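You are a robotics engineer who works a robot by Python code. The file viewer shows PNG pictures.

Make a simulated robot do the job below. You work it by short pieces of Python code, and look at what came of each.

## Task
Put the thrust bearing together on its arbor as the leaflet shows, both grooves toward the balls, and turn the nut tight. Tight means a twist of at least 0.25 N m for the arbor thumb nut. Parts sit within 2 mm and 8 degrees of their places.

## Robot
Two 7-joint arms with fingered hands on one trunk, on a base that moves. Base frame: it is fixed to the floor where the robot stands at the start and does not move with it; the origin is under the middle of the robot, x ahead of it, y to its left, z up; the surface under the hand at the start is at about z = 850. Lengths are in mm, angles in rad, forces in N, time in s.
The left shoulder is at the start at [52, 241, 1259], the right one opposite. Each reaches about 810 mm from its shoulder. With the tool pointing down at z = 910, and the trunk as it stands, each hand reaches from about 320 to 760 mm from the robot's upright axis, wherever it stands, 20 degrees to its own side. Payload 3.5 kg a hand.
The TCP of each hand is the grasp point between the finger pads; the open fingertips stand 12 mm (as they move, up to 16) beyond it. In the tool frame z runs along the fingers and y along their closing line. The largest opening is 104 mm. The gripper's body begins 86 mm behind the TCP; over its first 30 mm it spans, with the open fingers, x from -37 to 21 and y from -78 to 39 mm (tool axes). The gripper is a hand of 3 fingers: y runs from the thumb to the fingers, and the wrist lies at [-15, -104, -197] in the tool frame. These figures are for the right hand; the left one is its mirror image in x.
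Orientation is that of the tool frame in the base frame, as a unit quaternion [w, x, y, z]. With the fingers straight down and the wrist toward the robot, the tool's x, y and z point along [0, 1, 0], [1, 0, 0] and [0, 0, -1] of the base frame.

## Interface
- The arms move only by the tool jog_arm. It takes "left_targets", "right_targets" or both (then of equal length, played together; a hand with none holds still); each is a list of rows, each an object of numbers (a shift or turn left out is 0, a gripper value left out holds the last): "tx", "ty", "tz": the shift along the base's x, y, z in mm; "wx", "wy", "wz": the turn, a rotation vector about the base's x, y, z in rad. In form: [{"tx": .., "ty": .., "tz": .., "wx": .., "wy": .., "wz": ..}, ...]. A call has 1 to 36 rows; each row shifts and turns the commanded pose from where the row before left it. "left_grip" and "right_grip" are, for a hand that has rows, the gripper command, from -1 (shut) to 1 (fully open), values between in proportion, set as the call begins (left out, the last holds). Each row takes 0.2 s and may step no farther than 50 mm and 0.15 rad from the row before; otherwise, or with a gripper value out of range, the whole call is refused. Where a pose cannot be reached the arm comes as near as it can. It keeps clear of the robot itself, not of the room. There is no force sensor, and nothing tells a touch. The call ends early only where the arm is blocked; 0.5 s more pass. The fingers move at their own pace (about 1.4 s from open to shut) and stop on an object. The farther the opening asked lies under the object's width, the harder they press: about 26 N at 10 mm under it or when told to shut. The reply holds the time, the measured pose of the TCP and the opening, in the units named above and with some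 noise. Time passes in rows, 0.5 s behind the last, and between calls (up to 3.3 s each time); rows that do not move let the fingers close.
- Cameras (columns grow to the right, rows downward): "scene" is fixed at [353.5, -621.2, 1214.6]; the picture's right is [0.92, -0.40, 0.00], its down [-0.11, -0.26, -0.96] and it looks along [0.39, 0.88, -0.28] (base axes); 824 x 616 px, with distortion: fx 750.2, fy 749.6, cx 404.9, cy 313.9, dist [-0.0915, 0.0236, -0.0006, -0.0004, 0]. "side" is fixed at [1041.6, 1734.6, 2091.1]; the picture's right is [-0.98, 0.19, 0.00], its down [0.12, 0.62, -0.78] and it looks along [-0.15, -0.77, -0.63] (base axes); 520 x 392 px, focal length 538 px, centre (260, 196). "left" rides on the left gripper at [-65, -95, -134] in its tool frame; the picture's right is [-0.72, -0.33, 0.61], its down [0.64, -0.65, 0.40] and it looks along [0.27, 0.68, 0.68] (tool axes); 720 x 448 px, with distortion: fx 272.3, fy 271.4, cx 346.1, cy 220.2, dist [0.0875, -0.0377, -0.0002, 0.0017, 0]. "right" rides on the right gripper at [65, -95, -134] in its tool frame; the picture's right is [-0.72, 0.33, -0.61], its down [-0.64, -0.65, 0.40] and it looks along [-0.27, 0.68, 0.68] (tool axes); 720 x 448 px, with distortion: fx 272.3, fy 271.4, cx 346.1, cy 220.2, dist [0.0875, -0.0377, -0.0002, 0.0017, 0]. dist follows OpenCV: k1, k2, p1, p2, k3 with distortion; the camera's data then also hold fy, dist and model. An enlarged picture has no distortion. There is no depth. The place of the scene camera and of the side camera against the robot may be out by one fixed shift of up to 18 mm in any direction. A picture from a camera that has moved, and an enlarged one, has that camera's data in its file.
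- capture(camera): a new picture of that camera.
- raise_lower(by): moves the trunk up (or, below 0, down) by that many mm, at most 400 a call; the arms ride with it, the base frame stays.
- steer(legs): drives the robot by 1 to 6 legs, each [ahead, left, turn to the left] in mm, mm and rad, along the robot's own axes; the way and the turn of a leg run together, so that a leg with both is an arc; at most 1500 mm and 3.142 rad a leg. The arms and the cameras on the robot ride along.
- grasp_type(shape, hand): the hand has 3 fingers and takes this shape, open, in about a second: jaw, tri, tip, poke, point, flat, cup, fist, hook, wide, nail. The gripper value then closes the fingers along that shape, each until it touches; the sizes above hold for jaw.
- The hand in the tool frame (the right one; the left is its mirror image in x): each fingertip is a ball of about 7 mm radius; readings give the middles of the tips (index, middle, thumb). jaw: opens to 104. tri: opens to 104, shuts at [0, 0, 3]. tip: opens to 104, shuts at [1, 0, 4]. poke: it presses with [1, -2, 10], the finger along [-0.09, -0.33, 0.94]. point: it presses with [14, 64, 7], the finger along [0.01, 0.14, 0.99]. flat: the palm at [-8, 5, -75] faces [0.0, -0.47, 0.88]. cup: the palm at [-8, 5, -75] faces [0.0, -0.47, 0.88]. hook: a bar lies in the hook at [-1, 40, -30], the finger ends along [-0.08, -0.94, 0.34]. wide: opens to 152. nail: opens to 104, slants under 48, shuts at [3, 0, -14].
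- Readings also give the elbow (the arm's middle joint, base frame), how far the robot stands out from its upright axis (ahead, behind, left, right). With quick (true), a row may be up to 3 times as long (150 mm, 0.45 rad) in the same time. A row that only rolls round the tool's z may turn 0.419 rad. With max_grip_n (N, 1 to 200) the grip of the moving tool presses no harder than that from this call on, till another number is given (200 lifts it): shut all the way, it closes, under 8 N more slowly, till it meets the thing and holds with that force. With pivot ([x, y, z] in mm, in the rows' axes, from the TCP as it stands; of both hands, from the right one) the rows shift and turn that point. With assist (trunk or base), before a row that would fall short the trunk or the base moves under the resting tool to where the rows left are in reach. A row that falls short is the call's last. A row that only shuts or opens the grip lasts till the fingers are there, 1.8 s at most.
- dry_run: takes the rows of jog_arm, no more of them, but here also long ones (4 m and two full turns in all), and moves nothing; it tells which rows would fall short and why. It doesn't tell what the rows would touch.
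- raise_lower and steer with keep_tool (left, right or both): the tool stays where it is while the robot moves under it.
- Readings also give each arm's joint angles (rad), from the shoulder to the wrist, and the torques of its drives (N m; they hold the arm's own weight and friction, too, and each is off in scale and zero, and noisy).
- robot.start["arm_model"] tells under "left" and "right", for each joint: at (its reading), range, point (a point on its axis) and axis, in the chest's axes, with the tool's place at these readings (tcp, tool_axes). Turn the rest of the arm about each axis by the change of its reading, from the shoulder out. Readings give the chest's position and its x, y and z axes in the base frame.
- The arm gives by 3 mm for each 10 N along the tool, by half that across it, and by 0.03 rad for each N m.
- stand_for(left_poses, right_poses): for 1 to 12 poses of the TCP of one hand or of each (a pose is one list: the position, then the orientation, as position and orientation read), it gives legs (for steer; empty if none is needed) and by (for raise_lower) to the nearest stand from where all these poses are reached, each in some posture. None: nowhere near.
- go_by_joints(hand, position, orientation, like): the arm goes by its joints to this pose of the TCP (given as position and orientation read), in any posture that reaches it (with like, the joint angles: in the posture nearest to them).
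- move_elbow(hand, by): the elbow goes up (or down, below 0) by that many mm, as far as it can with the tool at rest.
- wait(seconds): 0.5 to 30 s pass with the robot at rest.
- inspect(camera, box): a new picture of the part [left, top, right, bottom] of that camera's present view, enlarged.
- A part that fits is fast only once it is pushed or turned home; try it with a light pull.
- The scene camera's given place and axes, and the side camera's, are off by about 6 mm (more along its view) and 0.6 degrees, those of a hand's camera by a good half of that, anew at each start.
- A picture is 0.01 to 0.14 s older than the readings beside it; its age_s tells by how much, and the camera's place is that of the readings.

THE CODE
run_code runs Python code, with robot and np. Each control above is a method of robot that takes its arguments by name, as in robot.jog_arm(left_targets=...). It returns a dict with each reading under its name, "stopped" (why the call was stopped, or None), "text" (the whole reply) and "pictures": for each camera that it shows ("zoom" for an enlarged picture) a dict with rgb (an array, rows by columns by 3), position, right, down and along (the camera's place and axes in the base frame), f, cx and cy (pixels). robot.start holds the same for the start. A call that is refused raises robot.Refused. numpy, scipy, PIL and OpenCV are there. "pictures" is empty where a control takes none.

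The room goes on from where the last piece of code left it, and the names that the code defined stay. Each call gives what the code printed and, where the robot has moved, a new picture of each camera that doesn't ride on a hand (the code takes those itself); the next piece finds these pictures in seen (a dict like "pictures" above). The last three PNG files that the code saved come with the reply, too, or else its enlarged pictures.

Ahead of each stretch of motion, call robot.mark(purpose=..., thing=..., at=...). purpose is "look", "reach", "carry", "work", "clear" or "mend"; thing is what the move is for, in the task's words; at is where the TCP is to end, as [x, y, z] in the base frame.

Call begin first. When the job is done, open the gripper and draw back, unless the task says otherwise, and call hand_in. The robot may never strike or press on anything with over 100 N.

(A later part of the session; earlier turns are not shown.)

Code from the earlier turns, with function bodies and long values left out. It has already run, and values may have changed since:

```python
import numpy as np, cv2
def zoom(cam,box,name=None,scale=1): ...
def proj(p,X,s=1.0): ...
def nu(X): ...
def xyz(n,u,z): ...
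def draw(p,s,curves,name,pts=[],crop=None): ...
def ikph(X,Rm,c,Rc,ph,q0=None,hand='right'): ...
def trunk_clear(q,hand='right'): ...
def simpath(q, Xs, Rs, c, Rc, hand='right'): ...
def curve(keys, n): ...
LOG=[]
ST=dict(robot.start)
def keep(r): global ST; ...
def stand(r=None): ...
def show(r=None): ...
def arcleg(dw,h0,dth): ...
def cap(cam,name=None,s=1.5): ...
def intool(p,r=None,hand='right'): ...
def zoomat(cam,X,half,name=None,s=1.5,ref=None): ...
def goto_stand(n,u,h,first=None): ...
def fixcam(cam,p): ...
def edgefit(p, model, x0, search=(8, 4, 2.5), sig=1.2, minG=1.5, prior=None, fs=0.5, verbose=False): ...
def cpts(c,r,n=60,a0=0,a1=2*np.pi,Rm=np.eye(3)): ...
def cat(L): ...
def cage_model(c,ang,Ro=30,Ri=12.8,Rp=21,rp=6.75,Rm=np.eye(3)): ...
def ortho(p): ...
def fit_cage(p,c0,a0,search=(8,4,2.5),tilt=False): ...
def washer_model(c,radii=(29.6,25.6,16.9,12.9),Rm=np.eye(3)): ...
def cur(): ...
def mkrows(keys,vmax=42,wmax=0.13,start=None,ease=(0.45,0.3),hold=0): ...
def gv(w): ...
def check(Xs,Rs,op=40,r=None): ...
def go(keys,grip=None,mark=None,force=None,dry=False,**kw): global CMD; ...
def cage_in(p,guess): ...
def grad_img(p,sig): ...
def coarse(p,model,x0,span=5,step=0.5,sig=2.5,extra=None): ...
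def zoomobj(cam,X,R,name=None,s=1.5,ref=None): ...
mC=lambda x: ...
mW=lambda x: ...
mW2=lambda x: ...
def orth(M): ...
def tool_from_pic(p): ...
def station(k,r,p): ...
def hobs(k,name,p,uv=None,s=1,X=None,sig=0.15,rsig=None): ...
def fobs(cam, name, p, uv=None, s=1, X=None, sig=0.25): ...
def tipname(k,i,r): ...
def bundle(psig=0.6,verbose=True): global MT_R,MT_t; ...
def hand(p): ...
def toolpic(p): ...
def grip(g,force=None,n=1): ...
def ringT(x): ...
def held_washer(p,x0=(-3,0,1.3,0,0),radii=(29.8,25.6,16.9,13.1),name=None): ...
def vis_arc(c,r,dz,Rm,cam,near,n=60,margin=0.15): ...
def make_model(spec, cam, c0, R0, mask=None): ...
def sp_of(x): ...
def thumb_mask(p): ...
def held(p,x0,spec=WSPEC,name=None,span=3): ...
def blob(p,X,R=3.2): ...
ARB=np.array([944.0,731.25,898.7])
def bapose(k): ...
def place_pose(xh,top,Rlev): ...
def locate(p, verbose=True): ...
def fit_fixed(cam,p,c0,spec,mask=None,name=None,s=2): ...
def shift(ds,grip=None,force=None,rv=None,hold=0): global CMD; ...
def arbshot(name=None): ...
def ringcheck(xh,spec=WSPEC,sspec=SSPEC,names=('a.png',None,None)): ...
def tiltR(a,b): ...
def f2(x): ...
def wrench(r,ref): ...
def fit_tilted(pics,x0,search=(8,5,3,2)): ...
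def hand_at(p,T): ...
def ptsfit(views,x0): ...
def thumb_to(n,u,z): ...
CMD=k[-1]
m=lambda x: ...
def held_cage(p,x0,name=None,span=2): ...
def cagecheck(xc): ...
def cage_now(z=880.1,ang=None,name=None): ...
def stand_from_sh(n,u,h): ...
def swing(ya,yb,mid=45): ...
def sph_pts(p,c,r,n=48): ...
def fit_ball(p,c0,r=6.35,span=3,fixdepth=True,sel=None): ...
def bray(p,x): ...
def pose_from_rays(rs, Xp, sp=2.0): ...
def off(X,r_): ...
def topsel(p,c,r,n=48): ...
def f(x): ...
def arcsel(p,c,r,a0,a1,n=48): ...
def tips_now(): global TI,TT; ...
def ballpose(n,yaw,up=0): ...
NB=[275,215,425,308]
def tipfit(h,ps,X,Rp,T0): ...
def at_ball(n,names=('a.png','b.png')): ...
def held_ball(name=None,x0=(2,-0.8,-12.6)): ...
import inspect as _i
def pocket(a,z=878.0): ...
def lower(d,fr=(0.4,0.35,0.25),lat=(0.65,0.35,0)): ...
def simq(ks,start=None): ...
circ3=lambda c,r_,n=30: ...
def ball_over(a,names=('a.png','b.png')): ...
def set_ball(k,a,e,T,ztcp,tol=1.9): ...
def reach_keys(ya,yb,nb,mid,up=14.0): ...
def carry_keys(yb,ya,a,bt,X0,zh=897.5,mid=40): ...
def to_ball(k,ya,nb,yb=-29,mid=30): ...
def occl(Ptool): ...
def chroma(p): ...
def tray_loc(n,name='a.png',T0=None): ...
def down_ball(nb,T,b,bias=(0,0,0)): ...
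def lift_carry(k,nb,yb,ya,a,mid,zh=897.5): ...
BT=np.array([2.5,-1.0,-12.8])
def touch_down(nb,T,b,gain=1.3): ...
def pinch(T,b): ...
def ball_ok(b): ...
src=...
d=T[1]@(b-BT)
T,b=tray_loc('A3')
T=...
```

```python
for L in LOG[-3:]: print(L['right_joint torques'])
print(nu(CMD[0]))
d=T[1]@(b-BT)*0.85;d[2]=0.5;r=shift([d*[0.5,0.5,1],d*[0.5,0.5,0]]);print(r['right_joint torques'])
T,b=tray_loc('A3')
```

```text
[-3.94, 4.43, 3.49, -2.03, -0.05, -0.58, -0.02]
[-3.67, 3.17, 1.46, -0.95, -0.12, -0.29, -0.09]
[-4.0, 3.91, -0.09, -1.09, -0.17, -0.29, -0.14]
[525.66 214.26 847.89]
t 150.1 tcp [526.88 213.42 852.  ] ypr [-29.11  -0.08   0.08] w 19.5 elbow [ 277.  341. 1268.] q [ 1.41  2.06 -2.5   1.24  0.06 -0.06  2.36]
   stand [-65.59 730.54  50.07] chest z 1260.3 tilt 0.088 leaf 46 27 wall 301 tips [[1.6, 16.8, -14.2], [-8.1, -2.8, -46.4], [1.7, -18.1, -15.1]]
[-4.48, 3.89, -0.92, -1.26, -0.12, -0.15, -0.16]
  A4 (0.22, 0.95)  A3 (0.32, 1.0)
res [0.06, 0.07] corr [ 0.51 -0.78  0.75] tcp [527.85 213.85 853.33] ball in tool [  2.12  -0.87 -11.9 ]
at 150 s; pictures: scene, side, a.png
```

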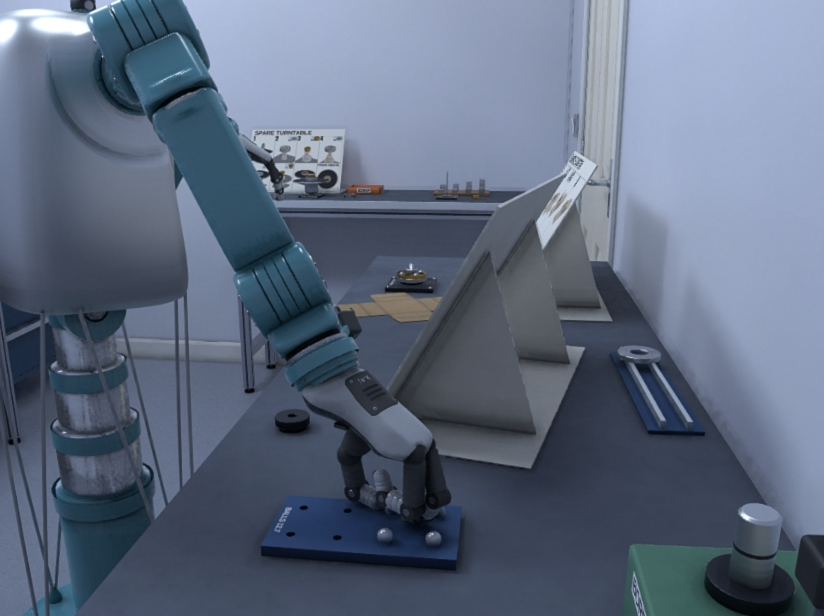

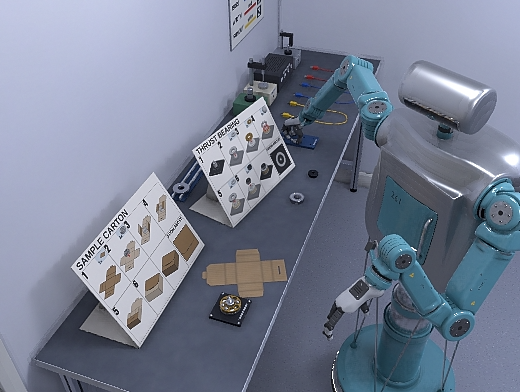

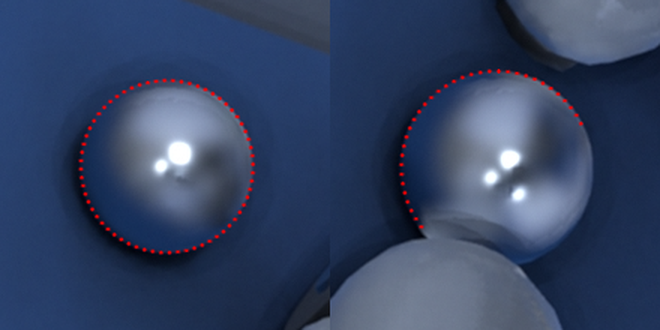

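```python
r=grip(-1,5);print('pinched',held_ball(None,x0=(2.4,-1.3,-12.6)))
if lift_carry(5,'A3',-29,-10,-102.4,25): e,T,xb=ball_over(-102.4)
```

```text
t 150.8 tcp [526.85 211.89 853.2 ] ypr [-29.33  -0.08  -0.08] w 12.1 elbow [ 277.  341. 1268.] q [ 1.42  2.06 -2.51  1.24  0.06 -0.06  2.36]
   stand [-65.67 730.49  50.07] chest z 1260.3 tilt 0.088 leaf 46 27 wall 301 tips [[3.2, 11.0, -14.5], [-8.1, -2.8, -46.4], [2.0, -13.5, -15.1]]
pinched (array([  3.76,   0.19, -12.46]), (0.38, 0.96))
t 151.7 tcp [523.94 213.65 862.1 ] ypr [-29.11   0.24   0.08] w 8.5 elbow [ 278.  344. 1278.] q [ 1.33  2.07 -2.44  1.28  0.07 -0.06  2.36]
   stand [-65.64 730.63  50.07] chest z 1259.8 tilt 0.088 leaf 49 27 wall 302 tips [[4.1, 10.3, -13.3], [-7.3, -3.7, -54.2], [2.0, -13.5, -15.1]]
held [  4.14  -1.29 -12.46] (0.38, 0.96)
t 157.0 tcp [ 434.45 1087.19  886.3 ] ypr [-10.21   0.16   0.03] w 6.4 elbow [ 337.  813. 1124.] q [ 1.17  0.15 -1.29  1.01  0.45 -1.67  1.87]
   stand [-65.59 730.54  50.07] chest z 1260.9 tilt 0.087 leaf 133 24 wall 387 tips [[2.2, 8.4, -13.8], [-7.5, -2.8, -55.2], [2.5, -13.5, -14.7]]
screws 3 corr [ 0.53 -2.18 -0.71] [ 0.   -0.02 -0.03] res 0.65
in tool [  4.43  -1.28 -12.04] (0.42, 0.62) ball-pocket n,u,z [  3.61   0.87 897.4 ] in tool axes [1.49 3.4 ] tcp z 885.3
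at 157 s; pictures: scene, side, a.png, b.png
```

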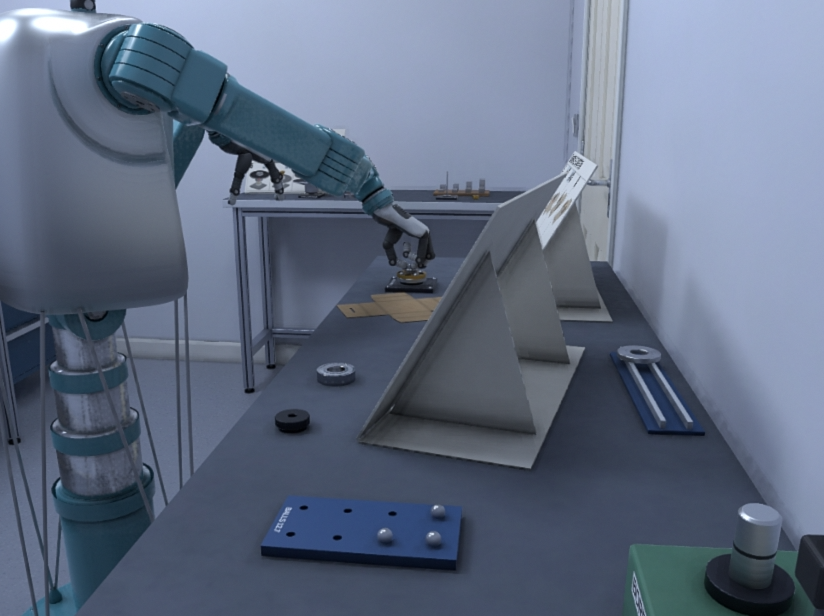

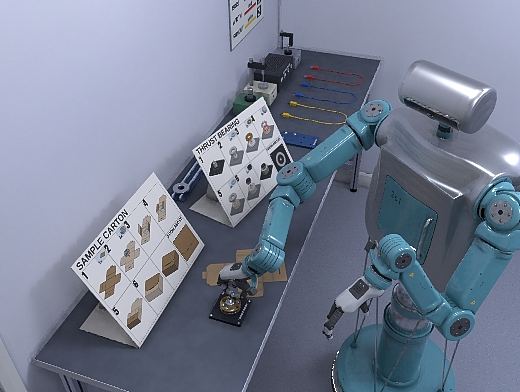

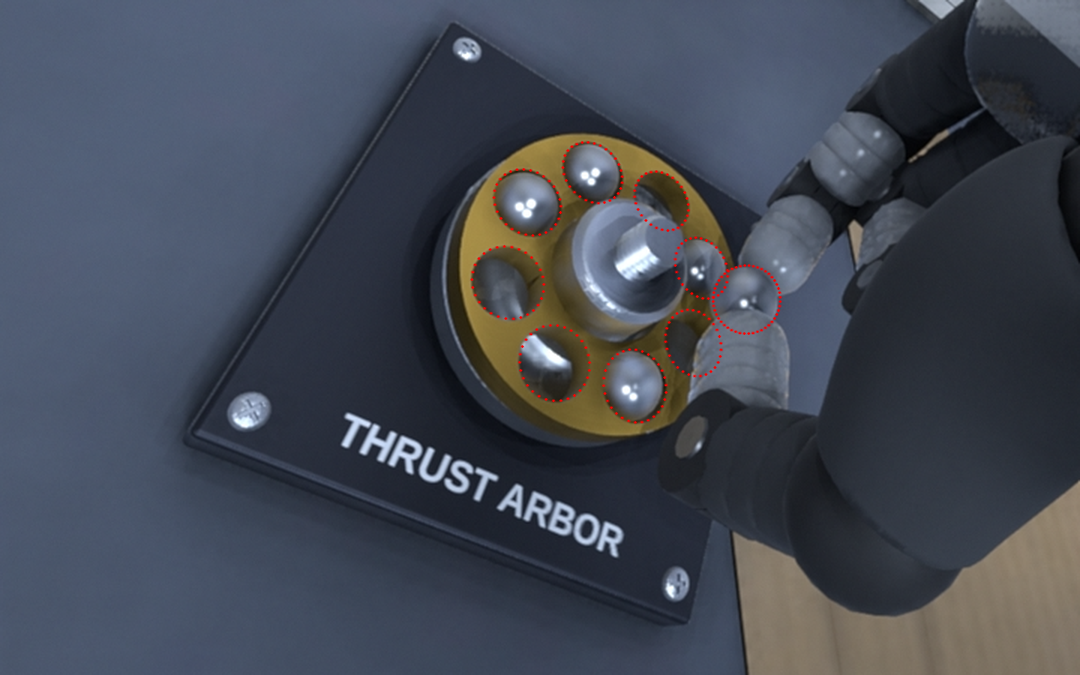

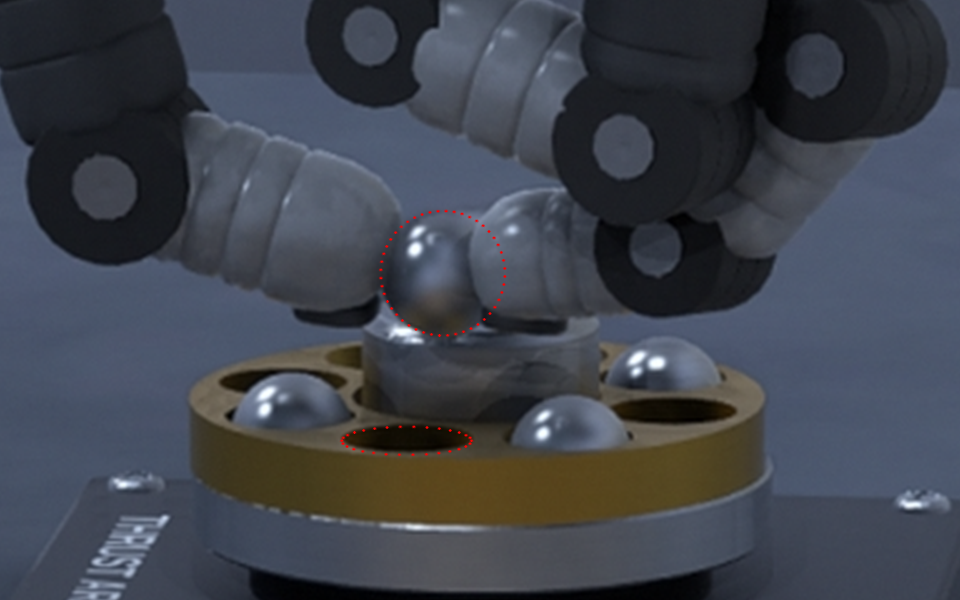

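```python
BH=np.array([4.0,-1.3,-11.9])
e,T=set_ball(5,-102.4,e,T,876.0,tol=2.2)
BH=np.array([2.4,-1.4,-11.7])
```

```text
t 157.9 tcp [ 429.34 1086.59  876.6 ] ypr [-10.1    0.22   0.12] w 6.4 elbow [ 336.  815. 1120.] q [ 1.15  0.14 -1.29  1.    0.43 -1.66  1.88]
   stand [-65.59 730.54  50.07] chest z 1260.9 tilt 0.087 leaf 133 24 wall 390 tips [[2.2, 8.4, -13.8], [-9.2, -2.7, -54.3], [2.0, -12.7, -14.2]]
dtau [ 0.24 -0.22  0.01  0.13  0.05  0.14  0.  ]
screws 4 corr [ 1.52 -1.67 -0.36] [-0.01 -0.03 -0.03] res 66.43
in tool [  4.51  -2.74 -11.27] (0.38, 0.83) ball-pocket n,u,z [ -1.18   0.6  887.75] in tool axes [ 0.38 -1.27] tcp z 876.5
t 159.1 tcp [ 429.34 1086.59  876.7 ] ypr [-10.1    0.22   0.12] w 19.8 elbow [ 336.  815. 1120.] q [ 1.15  0.14 -1.29  1.    0.43 -1.66  1.88]
   stand [-65.59 730.54  50.07] chest z 1260.9 tilt 0.087 leaf 133 24 wall 390 tips [[2.3, 16.5, -13.9], [-9.0, -4.6, -48.5], [3.0, -17.2, -14.4]]
at 159 s; pictures: scene, side, a.png, b.png, c.png
```

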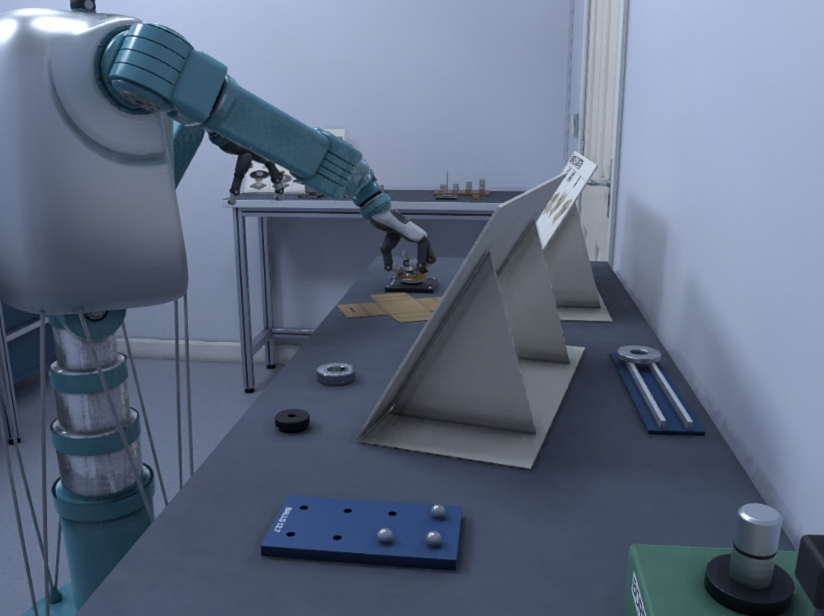

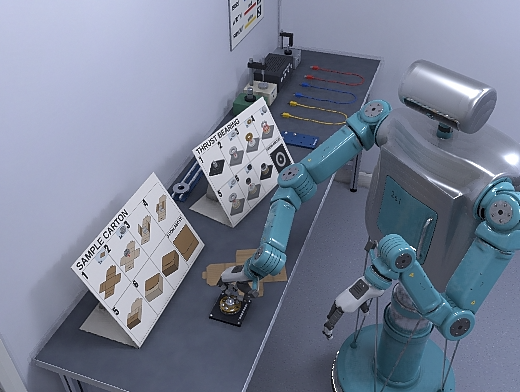

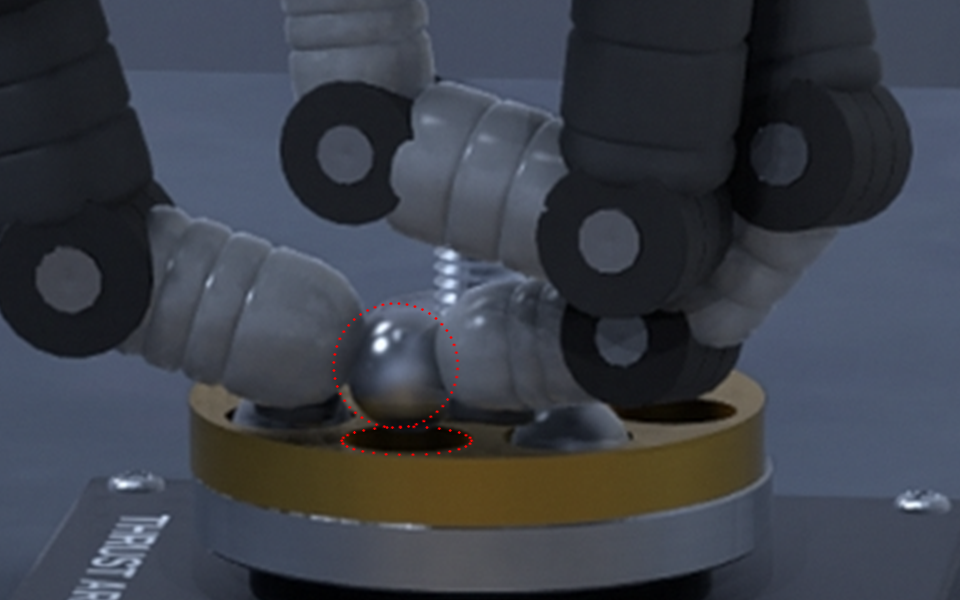

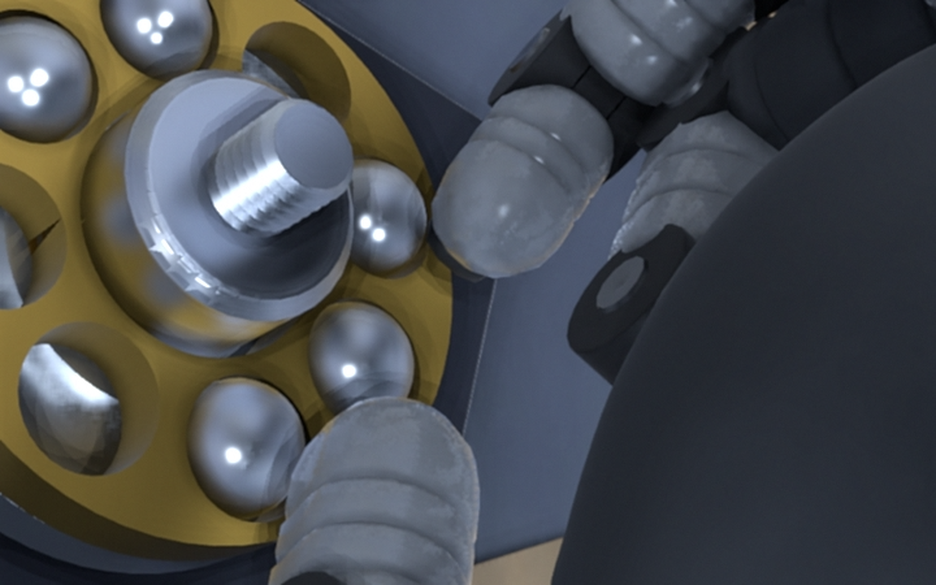

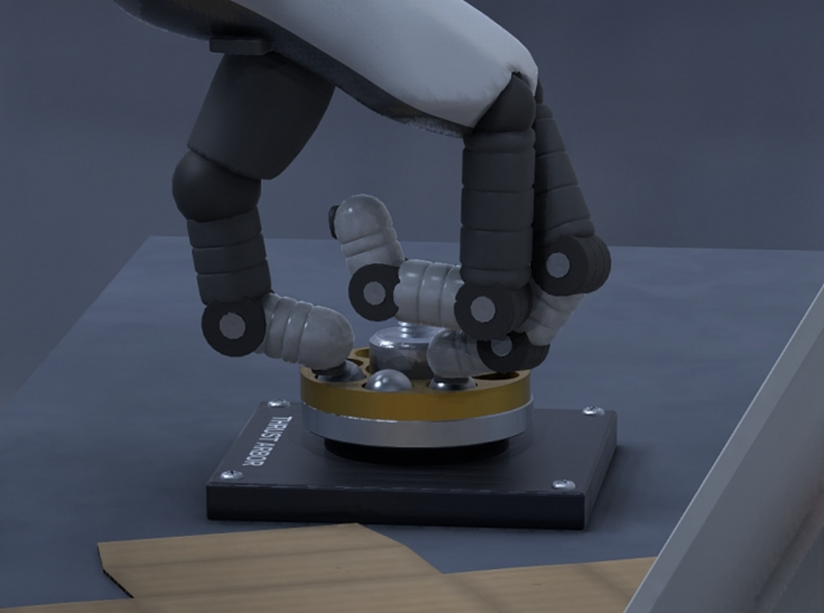

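```python
T,b=to_ball(6,-10,'B3',mid=25)
```

```text
leaf 32 j4 end 1.04 every row is in reach
t 164.6 tcp [529.12 168.2  867.9 ] ypr [-29.11  -0.01   0.49] w 19.8 elbow [ 271.  341. 1249.] q [ 1.52  2.08 -2.56  1.02 -0.17  0.14  2.54]
   stand [-65.59 730.54  50.07] chest z 1258.7 tilt 0.089 leaf 81 27 wall 297 tips [[2.3, 16.5, -13.9], [-9.0, -4.6, -48.5], [3.0, -17.2, -14.4]]
cage [943.43 731.26] 32.588717278067506 (0.38, 0.87)
  B4 (0.27, 0.92)  A3 (0.15, 1.0)  A2 (0.15, 1.0)  A4 (0.27, 0.95)  B3 (0.23, 0.97)
res [0.13, 0.05, 0.06, 0.07, 0.11] corr [ 0.78 -1.22  0.42] tcp [530.74 167.9  867.77] ball in tool [ 2.57 -4.32  2.55]
at 165 s; pictures: scene, side, c.png, a.png
```

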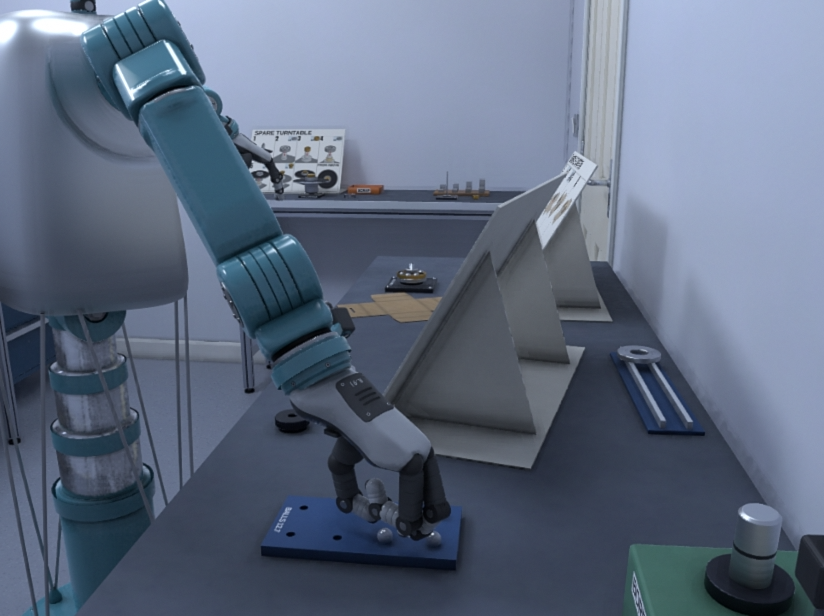

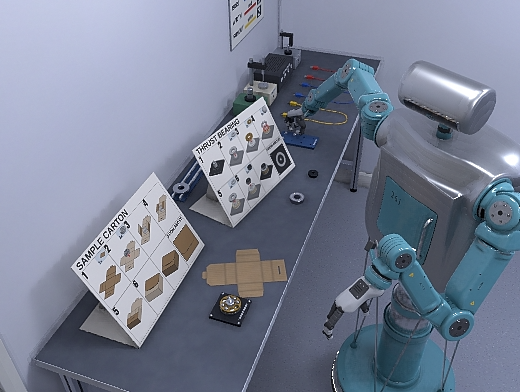

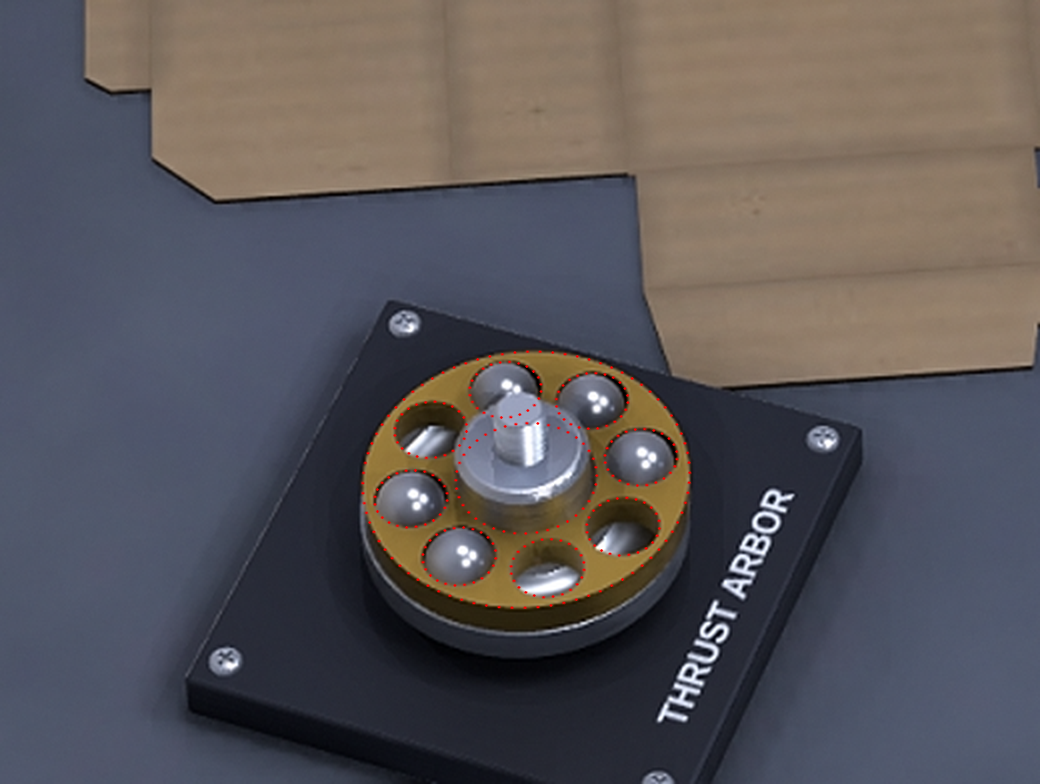

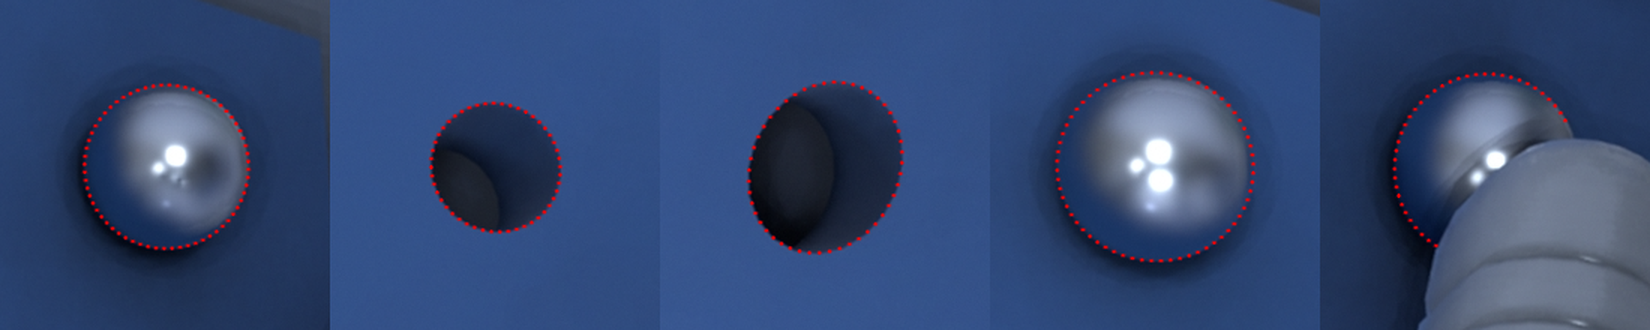

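```python
CXY=np.array([943.43,731.26])
def pinch(T,b):
    d=T[1]@(b-BT);d[2]=min(d[2],0)
    if np.linalg.norm(d)>0.8: r=shift([d],grip=-1,force=5,hold=4)
    else: r=grip(-1,5,n=1)
    if r['right_grip_width']>10.8: grip(-1,5,n=2)
    print('pinched',held_ball(None,x0=(2.4,-1.3,-12.6)))
T,b=down_ball('B3',T,b,(0,0,0))
if ball_ok(b):
    pinch(T,b)
    if lift_carry(6,'B3',-29,32.6,122.6,35): e,T,xb=ball_over(122.6)
```

```text
d [ -1.56   3.01 -15.24]
t 165.7 tcp [526.33 170.73 853.2 ] ypr [-29.11  -0.     0.32] w 19.8 elbow [ 263.  335. 1233.] q [ 1.67  2.12 -2.58  0.99 -0.65  0.14  2.89]
   stand [-65.59 730.54  50.07] chest z 1261.6 tilt 0.087 leaf 80 27 wall 302 tips [[2.3, 16.5, -13.9], [-9.0, -4.6, -48.5], [3.0, -17.2, -14.4]]
dtau [-0.03 -2.65 -0.17  0.72 -0.11  0.08  0.04]
  B4 (0.23, 0.97)  A3 (0.13, 1.0)  A2 (0.19, 1.0)  A4 (0.3, 0.98)  B3 (0.27, 1.0)
res [0.18, 0.09, 0.09, 0.02, 0.08] corr [ 0.44 -1.11 -0.18] tcp [527.54 169.92 853.29] ball in tool [  2.44  -0.59 -11.94]
t 167.1 tcp [527.41 170.68 852.4 ] ypr [-29.11  -0.     0.32] w 9.1 elbow [ 259.  337. 1232.] q [ 1.68  2.12 -2.58  0.99 -0.69  0.15  2.92]
   stand [-65.59 730.54  50.07] chest z 1261.6 tilt 0.087 leaf 80 27 wall 302 tips [[3.1, 10.8, -13.5], [-9.0, -3.8, -52.8], [2.2, -13.2, -15.9]]
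pinched (array([  1.97,  -1.28, -12.65]), (0.47, 0.71))
t 168.0 tcp [526.26 171.04 865.8 ] ypr [-29.11  -0.     0.32] w 8.5 elbow [ 260.  332. 1250.] q [ 1.59  2.12 -2.52  1.03 -0.68  0.14  2.94]
   stand [-65.59 730.54  50.07] chest z 1261.6 tilt 0.087 leaf 82 27 wall 302 tips [[3.1, 10.8, -13.5], [-9.1, -4.0, -55.7], [2.2, -13.2, -15.9]]
held [  2.04  -1.46 -12.48] (0.46, 0.79)
t 173.3 tcp [ 426.53 1126.7   888.3 ] ypr [32.38  0.28  0.17] w 6.4 elbow [ 343.  778. 1091.] q [ 1.01  0.23 -1.03  1.19  0.28 -1.33  1.13]
   stand [-65.59 730.54  50.07] chest z 1261.1 tilt 0.087 leaf 145 24 wall 398 tips [[3.5, 9.7, -13.4], [-9.1, -2.8, -56.9], [2.4, -12.4, -15.0]]
screws 3 corr [ 1.7  -1.4   0.68] [ 0.   -0.02 -0.04] res 1.03
in tool [  2.48  -2.44 -11.06] (0.45, 0.79) ball-pocket n,u,z [ -0.29  -1.8  899.24] in tool axes [-1.37 -1.21] tcp z 888.2
at 173 s; pictures: scene, side, a.png, b.png
```

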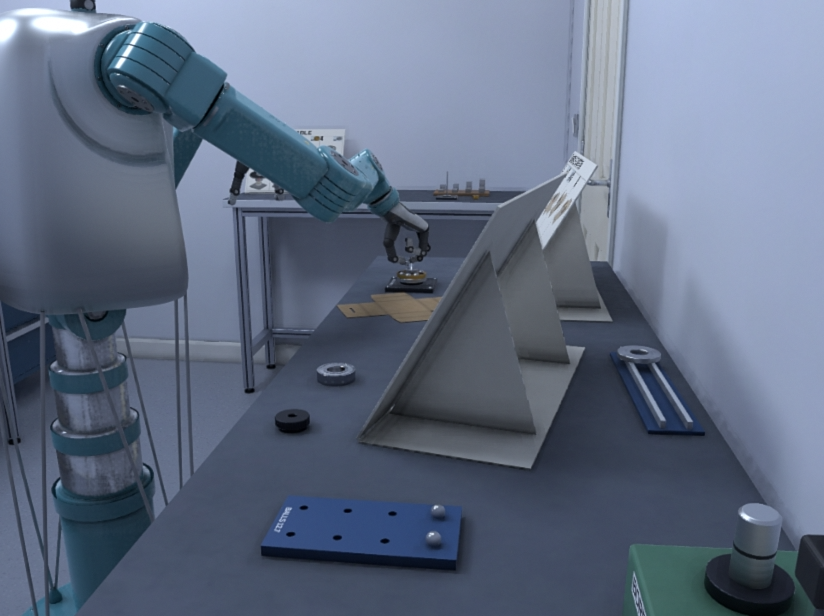

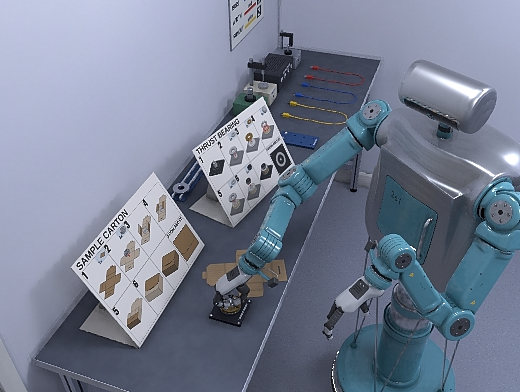

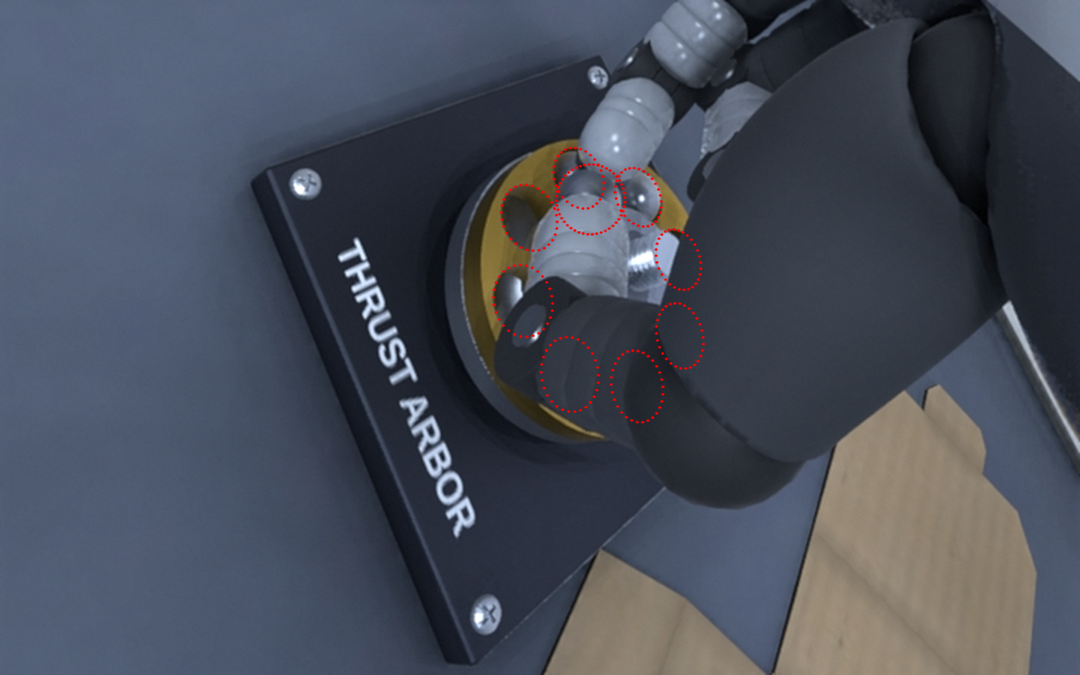

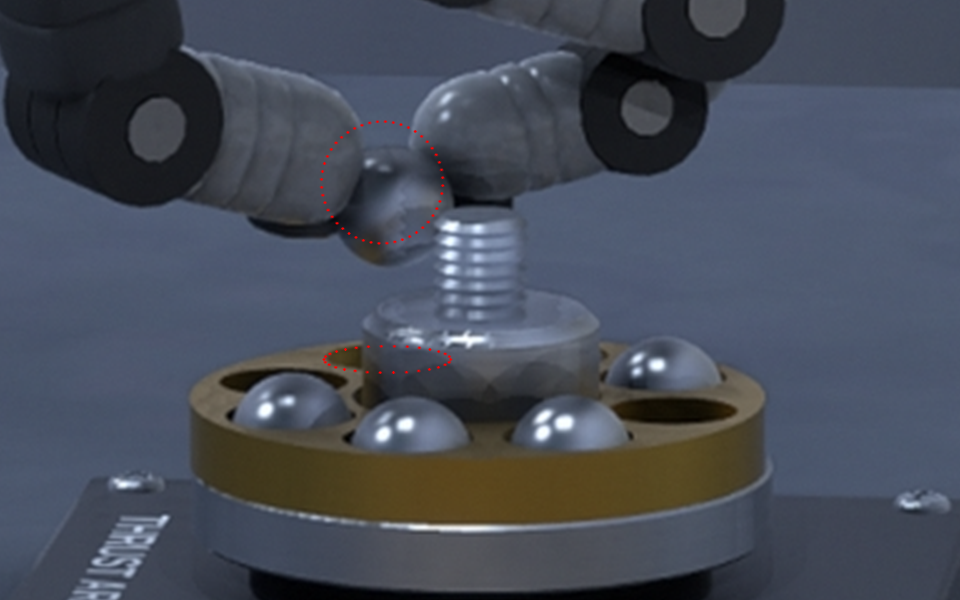

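```python
pz=zoom('right',NB);p=toolpic(pz);x0=np.array([1.4,-0.8,-8.7])
xb,qq=fit_ball(p,x0,r=6.25,span=1.5,sel=arcsel(p,x0,6.25,190,350));print(xb,qq)
draw(p,1.5,[proj(p,sph_pts(p,xb,6.25)[0],1.5)],'a.png')
B=T[0]+T[1]@xb;print(nu(B-pocket(122.6,0)))
sd=zoom('side',[200,273,260,323]);ps=fixcam('side',sd);draw(ps,2,[proj(ps,sph_pts(ps,B,6.3)[0],2)],'b.png')
sc=zoom('scene',[359,226,463,304]);ps=fixcam('scene',sc);c=proj(ps,np.r_[ARB[:2],885][None],2.5)[0].astype(int)
draw(ps,2.5,[proj(ps,sph_pts(ps,B,6.3)[0],2.5)],'c.png',crop=[c[0]-480,c[1]-350,c[0]+480,c[1]+250])
```

```text
[ 1.51 -0.57 -8.79] (0.43, 0.77)
[  1.8   -1.63 896.96]
at 173 s; pictures: a.png, b.png, c.png
```

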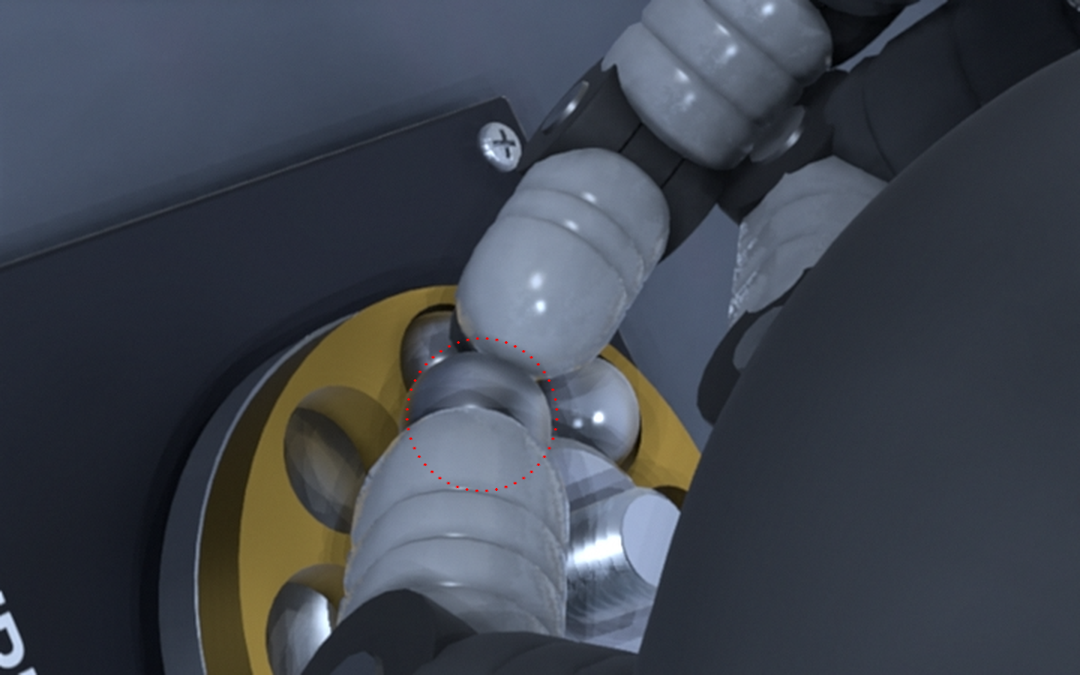

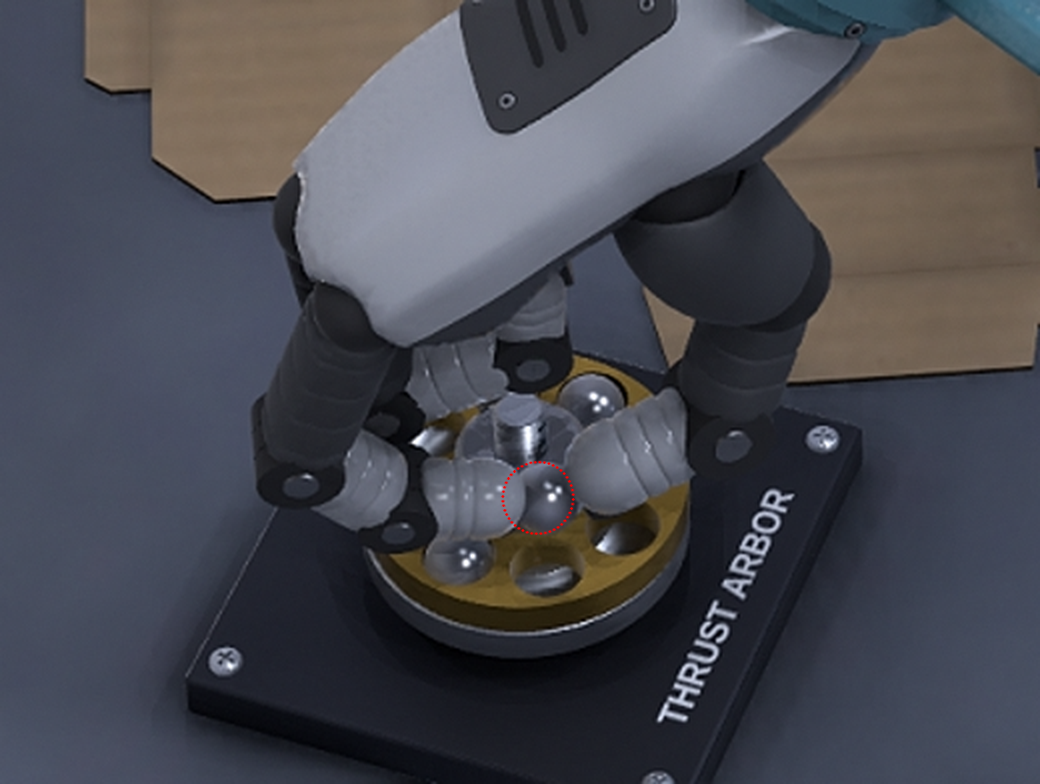

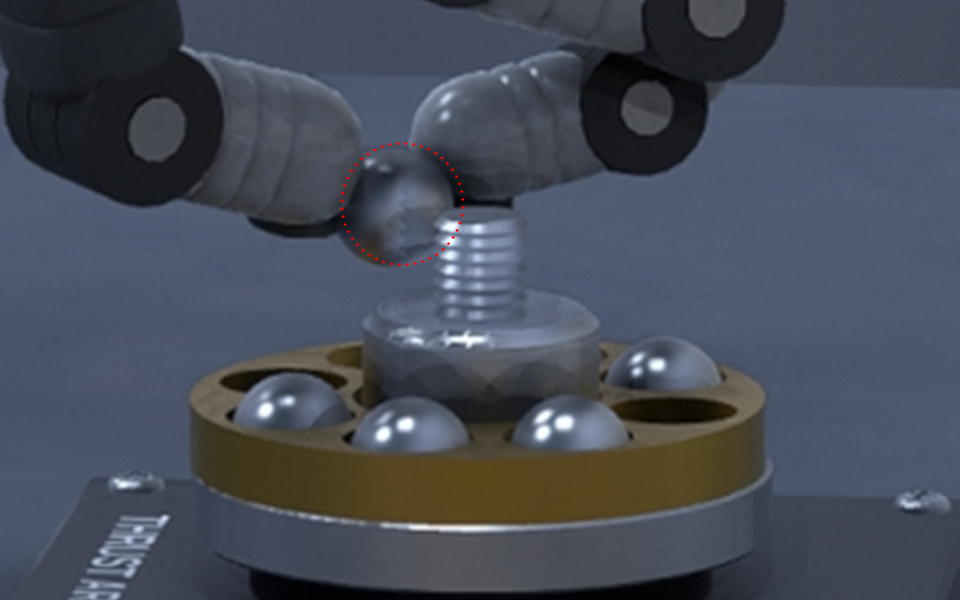

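```python
ref=ST;r=lower(xyz(-1.0,1.8,876.3-T[0][2]));print('dtau',wrench(r,ref)[1])
T=locate(arbshot());B=T[0]+T[1]@np.array([1.7,-1.5,-8.8]);e=B-pocket(122.6,0);print(nu(e),T[0][2])
zoom('side',[200,273,260,323],'a.png',1.6)
if np.hypot(*e[:2])<2.3:
    robot.mark(purpose='clear',thing='ball 6',at=[float(v) for v in T[0]]);grip(gv(20))
zoom('right',NB,'b.png',1.3);zoom('side',[200,273,260,323],'c.png',1.6);
```

```text
t 174.3 tcp [ 427.02 1129.2   875.1 ] ypr [32.38  0.08  0.33] w 6.4 elbow [ 338.  780. 1085.] q [ 1.    0.21 -1.03  1.14  0.27 -1.28  1.13]
   stand [-65.59 730.54  50.07] chest z 1261.1 tilt 0.087 leaf 140 24 wall 397 tips [[3.5, 9.7, -13.4], [-9.1, -2.8, -56.9], [2.4, -12.4, -15.0]]
dtau [ 0.25 -0.41 -0.56 -0.59  0.08 -0.16 -0.06]
screws 2 corr [ 0.73 -1.6  -0.28] [ 0.01 -0.01 -0.02] res 0.49
[  1.34   0.9  883.85] 875.0322182693171
t 176.1 tcp [ 427.45 1128.87  874.9 ] ypr [32.38  0.08  0.33] w 20.3 elbow [ 338.  780. 1085.] q [ 1.    0.21 -1.03  1.14  0.27 -1.28  1.13]
   stand [-65.59 730.54  50.07] chest z 1261.1 tilt 0.087 leaf 140 24 wall 397 tips [[1.8, 17.1, -13.9], [-8.8, -4.1, -47.6], [2.6, -17.3, -15.0]]
at 176 s; pictures: scene, side, a.png, b.png, c.png
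```

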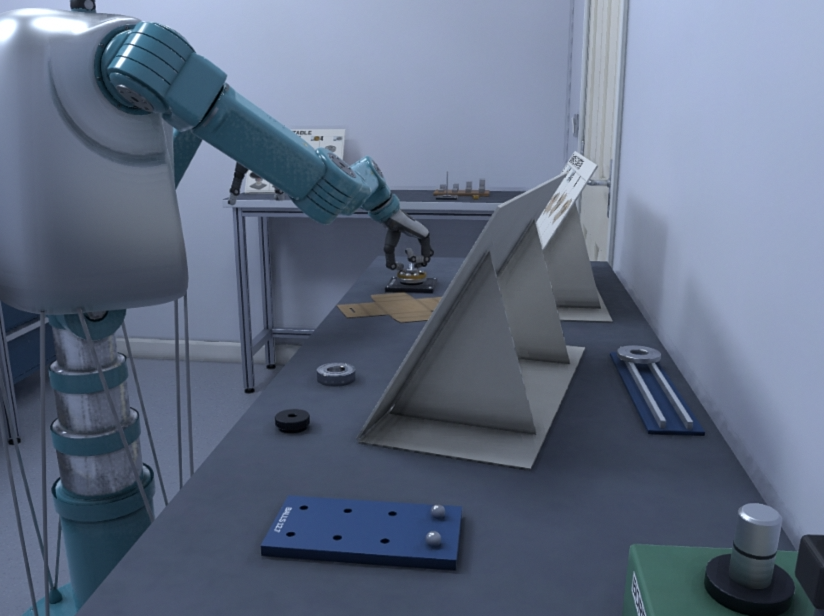

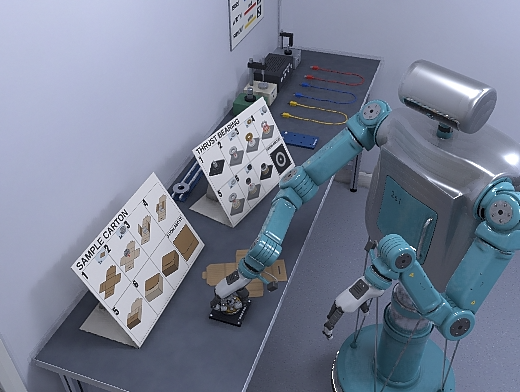

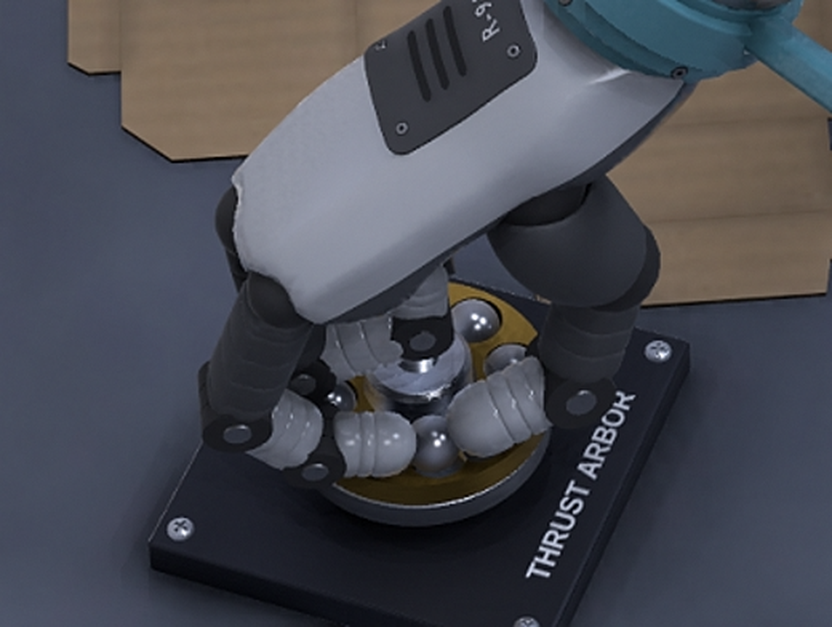

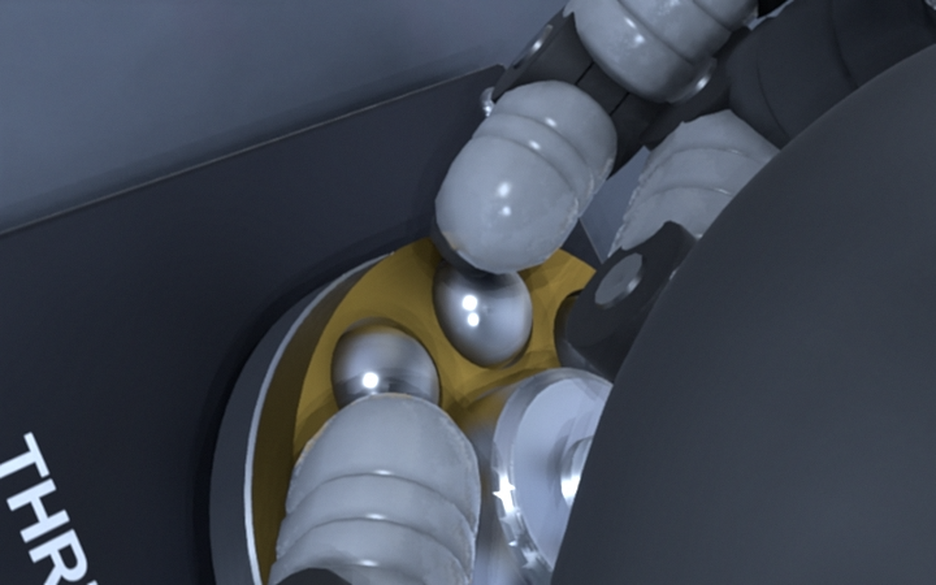

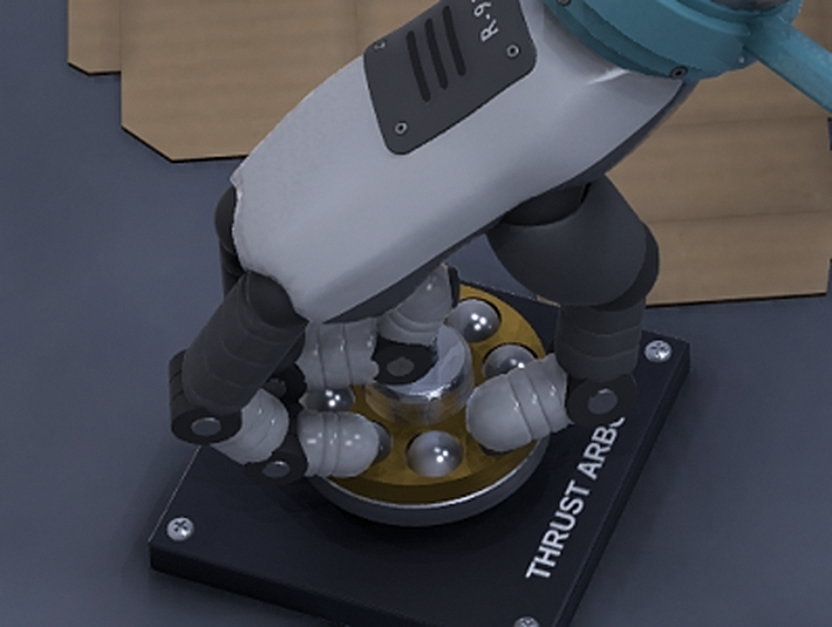

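```python
for nb in ('A4','B4'):
  for yb in (-40,-29,-20,-10,0):
    ks=reach_keys(32.6,yb,nb,40)+[ballpose(nb,yb,0)];print(nb,yb,end=' ');simq(ks,CMD);print('  ',robot.dry_run(right_targets=mkrows(ks,start=CMD)[0])['text'].split('\n')[0][:150])
```

```text
A4 -40 27 err 0.0 leaf 8 qmin [ 0.41  0.21 -2.47  1.13 -0.5  -1.5   1.11] qmax [ 1.13  2.51 -0.83  2.38  0.52 -0.07  2.73] travel 14.5 end [ 1.13  1.81 -2.47  1.13  0.17 -0.07  2.73]
   every row is in reach
A4 -29 27 err 1.9 leaf 21 qmin [ 0.41  0.21 -2.57  1.09 -0.53 -1.5   1.11] qmax [ 1.43  2.54 -0.83  2.37  0.52  0.02  3.  ] travel 15.1 end [ 1.43  1.93 -2.57  1.09 -0.48  0.02  3.  ]
   every row is in reach
A4 -20 27 err 0.0 leaf 21 qmin [ 0.41  0.21 -2.57  1.   -0.54 -1.5   1.11] qmax [ 1.68  2.56 -0.83  2.37  0.52  0.16  2.7 ] travel 14.9 end [ 1.68  2.04 -2.57  1.   -0.53  0.16  2.7 ]
   every row is in reach
A4 -10 27 err 0.1 leaf 17 qmin [ 0.41  0.21 -2.53  0.89 -0.98 -1.5   1.11] qmax [ 1.85  2.57 -0.83  2.37  0.52  0.34  2.48] travel 15.7 end [ 1.85  2.11 -2.53  0.89 -0.52  0.34  2.37]
   every row is in reach
A4 0 27 err 0.1 leaf 14 qmin [ 0.41  0.21 -2.57  0.72 -0.55 -1.5   1.11] qmax [ 1.98  2.57 -0.83  2.37  0.52  0.53  2.05] travel 17.7 end [ 1.98  2.11 -2.57  0.72 -0.41  0.53  2.05]
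   every row is in reach
B4 -40 28 err 0.0 leaf 27 qmin [ 0.41  0.21 -2.57  0.86 -0.5  -1.5   1.11] qmax [ 1.17  2.5  -0.83  2.38  1.59  0.34  2.72] travel 18.0 end [ 0.63  1.55 -2.57  0.86  1.59  0.34  1.85]
   every row is in reach
B4 -29 28 err 2.8 leaf 23 qmin [ 0.41  0.21 -2.57  0.74 -0.99 -1.5   1.11] qmax [ 1.98  2.53 -0.83  2.37  0.52  0.34  3.  ] travel 16.6 end [ 1.98  2.1  -2.57  0.74 -0.99  0.34  3.  ]
   every row is in reach
B4 -20 28 err 0.0 leaf 20 qmin [ 0.41  0.21 -2.57  0.64 -0.77 -1.5   1.11] qmax [ 2.06  2.55 -0.83  2.37  0.52  0.43  2.58] travel 15.9 end [ 2.06  2.11 -2.57  0.64 -0.77  0.43  2.58]
   every row is in reach
B4 -10 28 err 0.1 leaf 17 qmin [ 0.41  0.21 -2.57  0.33 -0.74 -1.5   1.11] qmax [ 2.33  2.57 -0.83  2.37  0.52  0.68  2.23] travel 17.6 end [ 2.33  2.09 -2.57  0.33 -0.73  0.68  2.17]
   every row is in reach
B4 0 28 err 9.8 leaf 15 qmin [ 0.41  0.21 -2.57  0.2  -0.7  -1.5   1.11] qmax [ 2.43  2.57 -0.83  2.37  0.52  0.84  2.  ] travel 19.1 end [ 2.43  2.07 -2.57  0.2  -0.7   0.81  1.91]
   right hand would fall short: row 27, 28 (row 27: the arm is stretched; short by 24.0 mm and 0.017 rad; the last pose is in reach with the trunk moved
at 176 s; pictures: scene, side
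```

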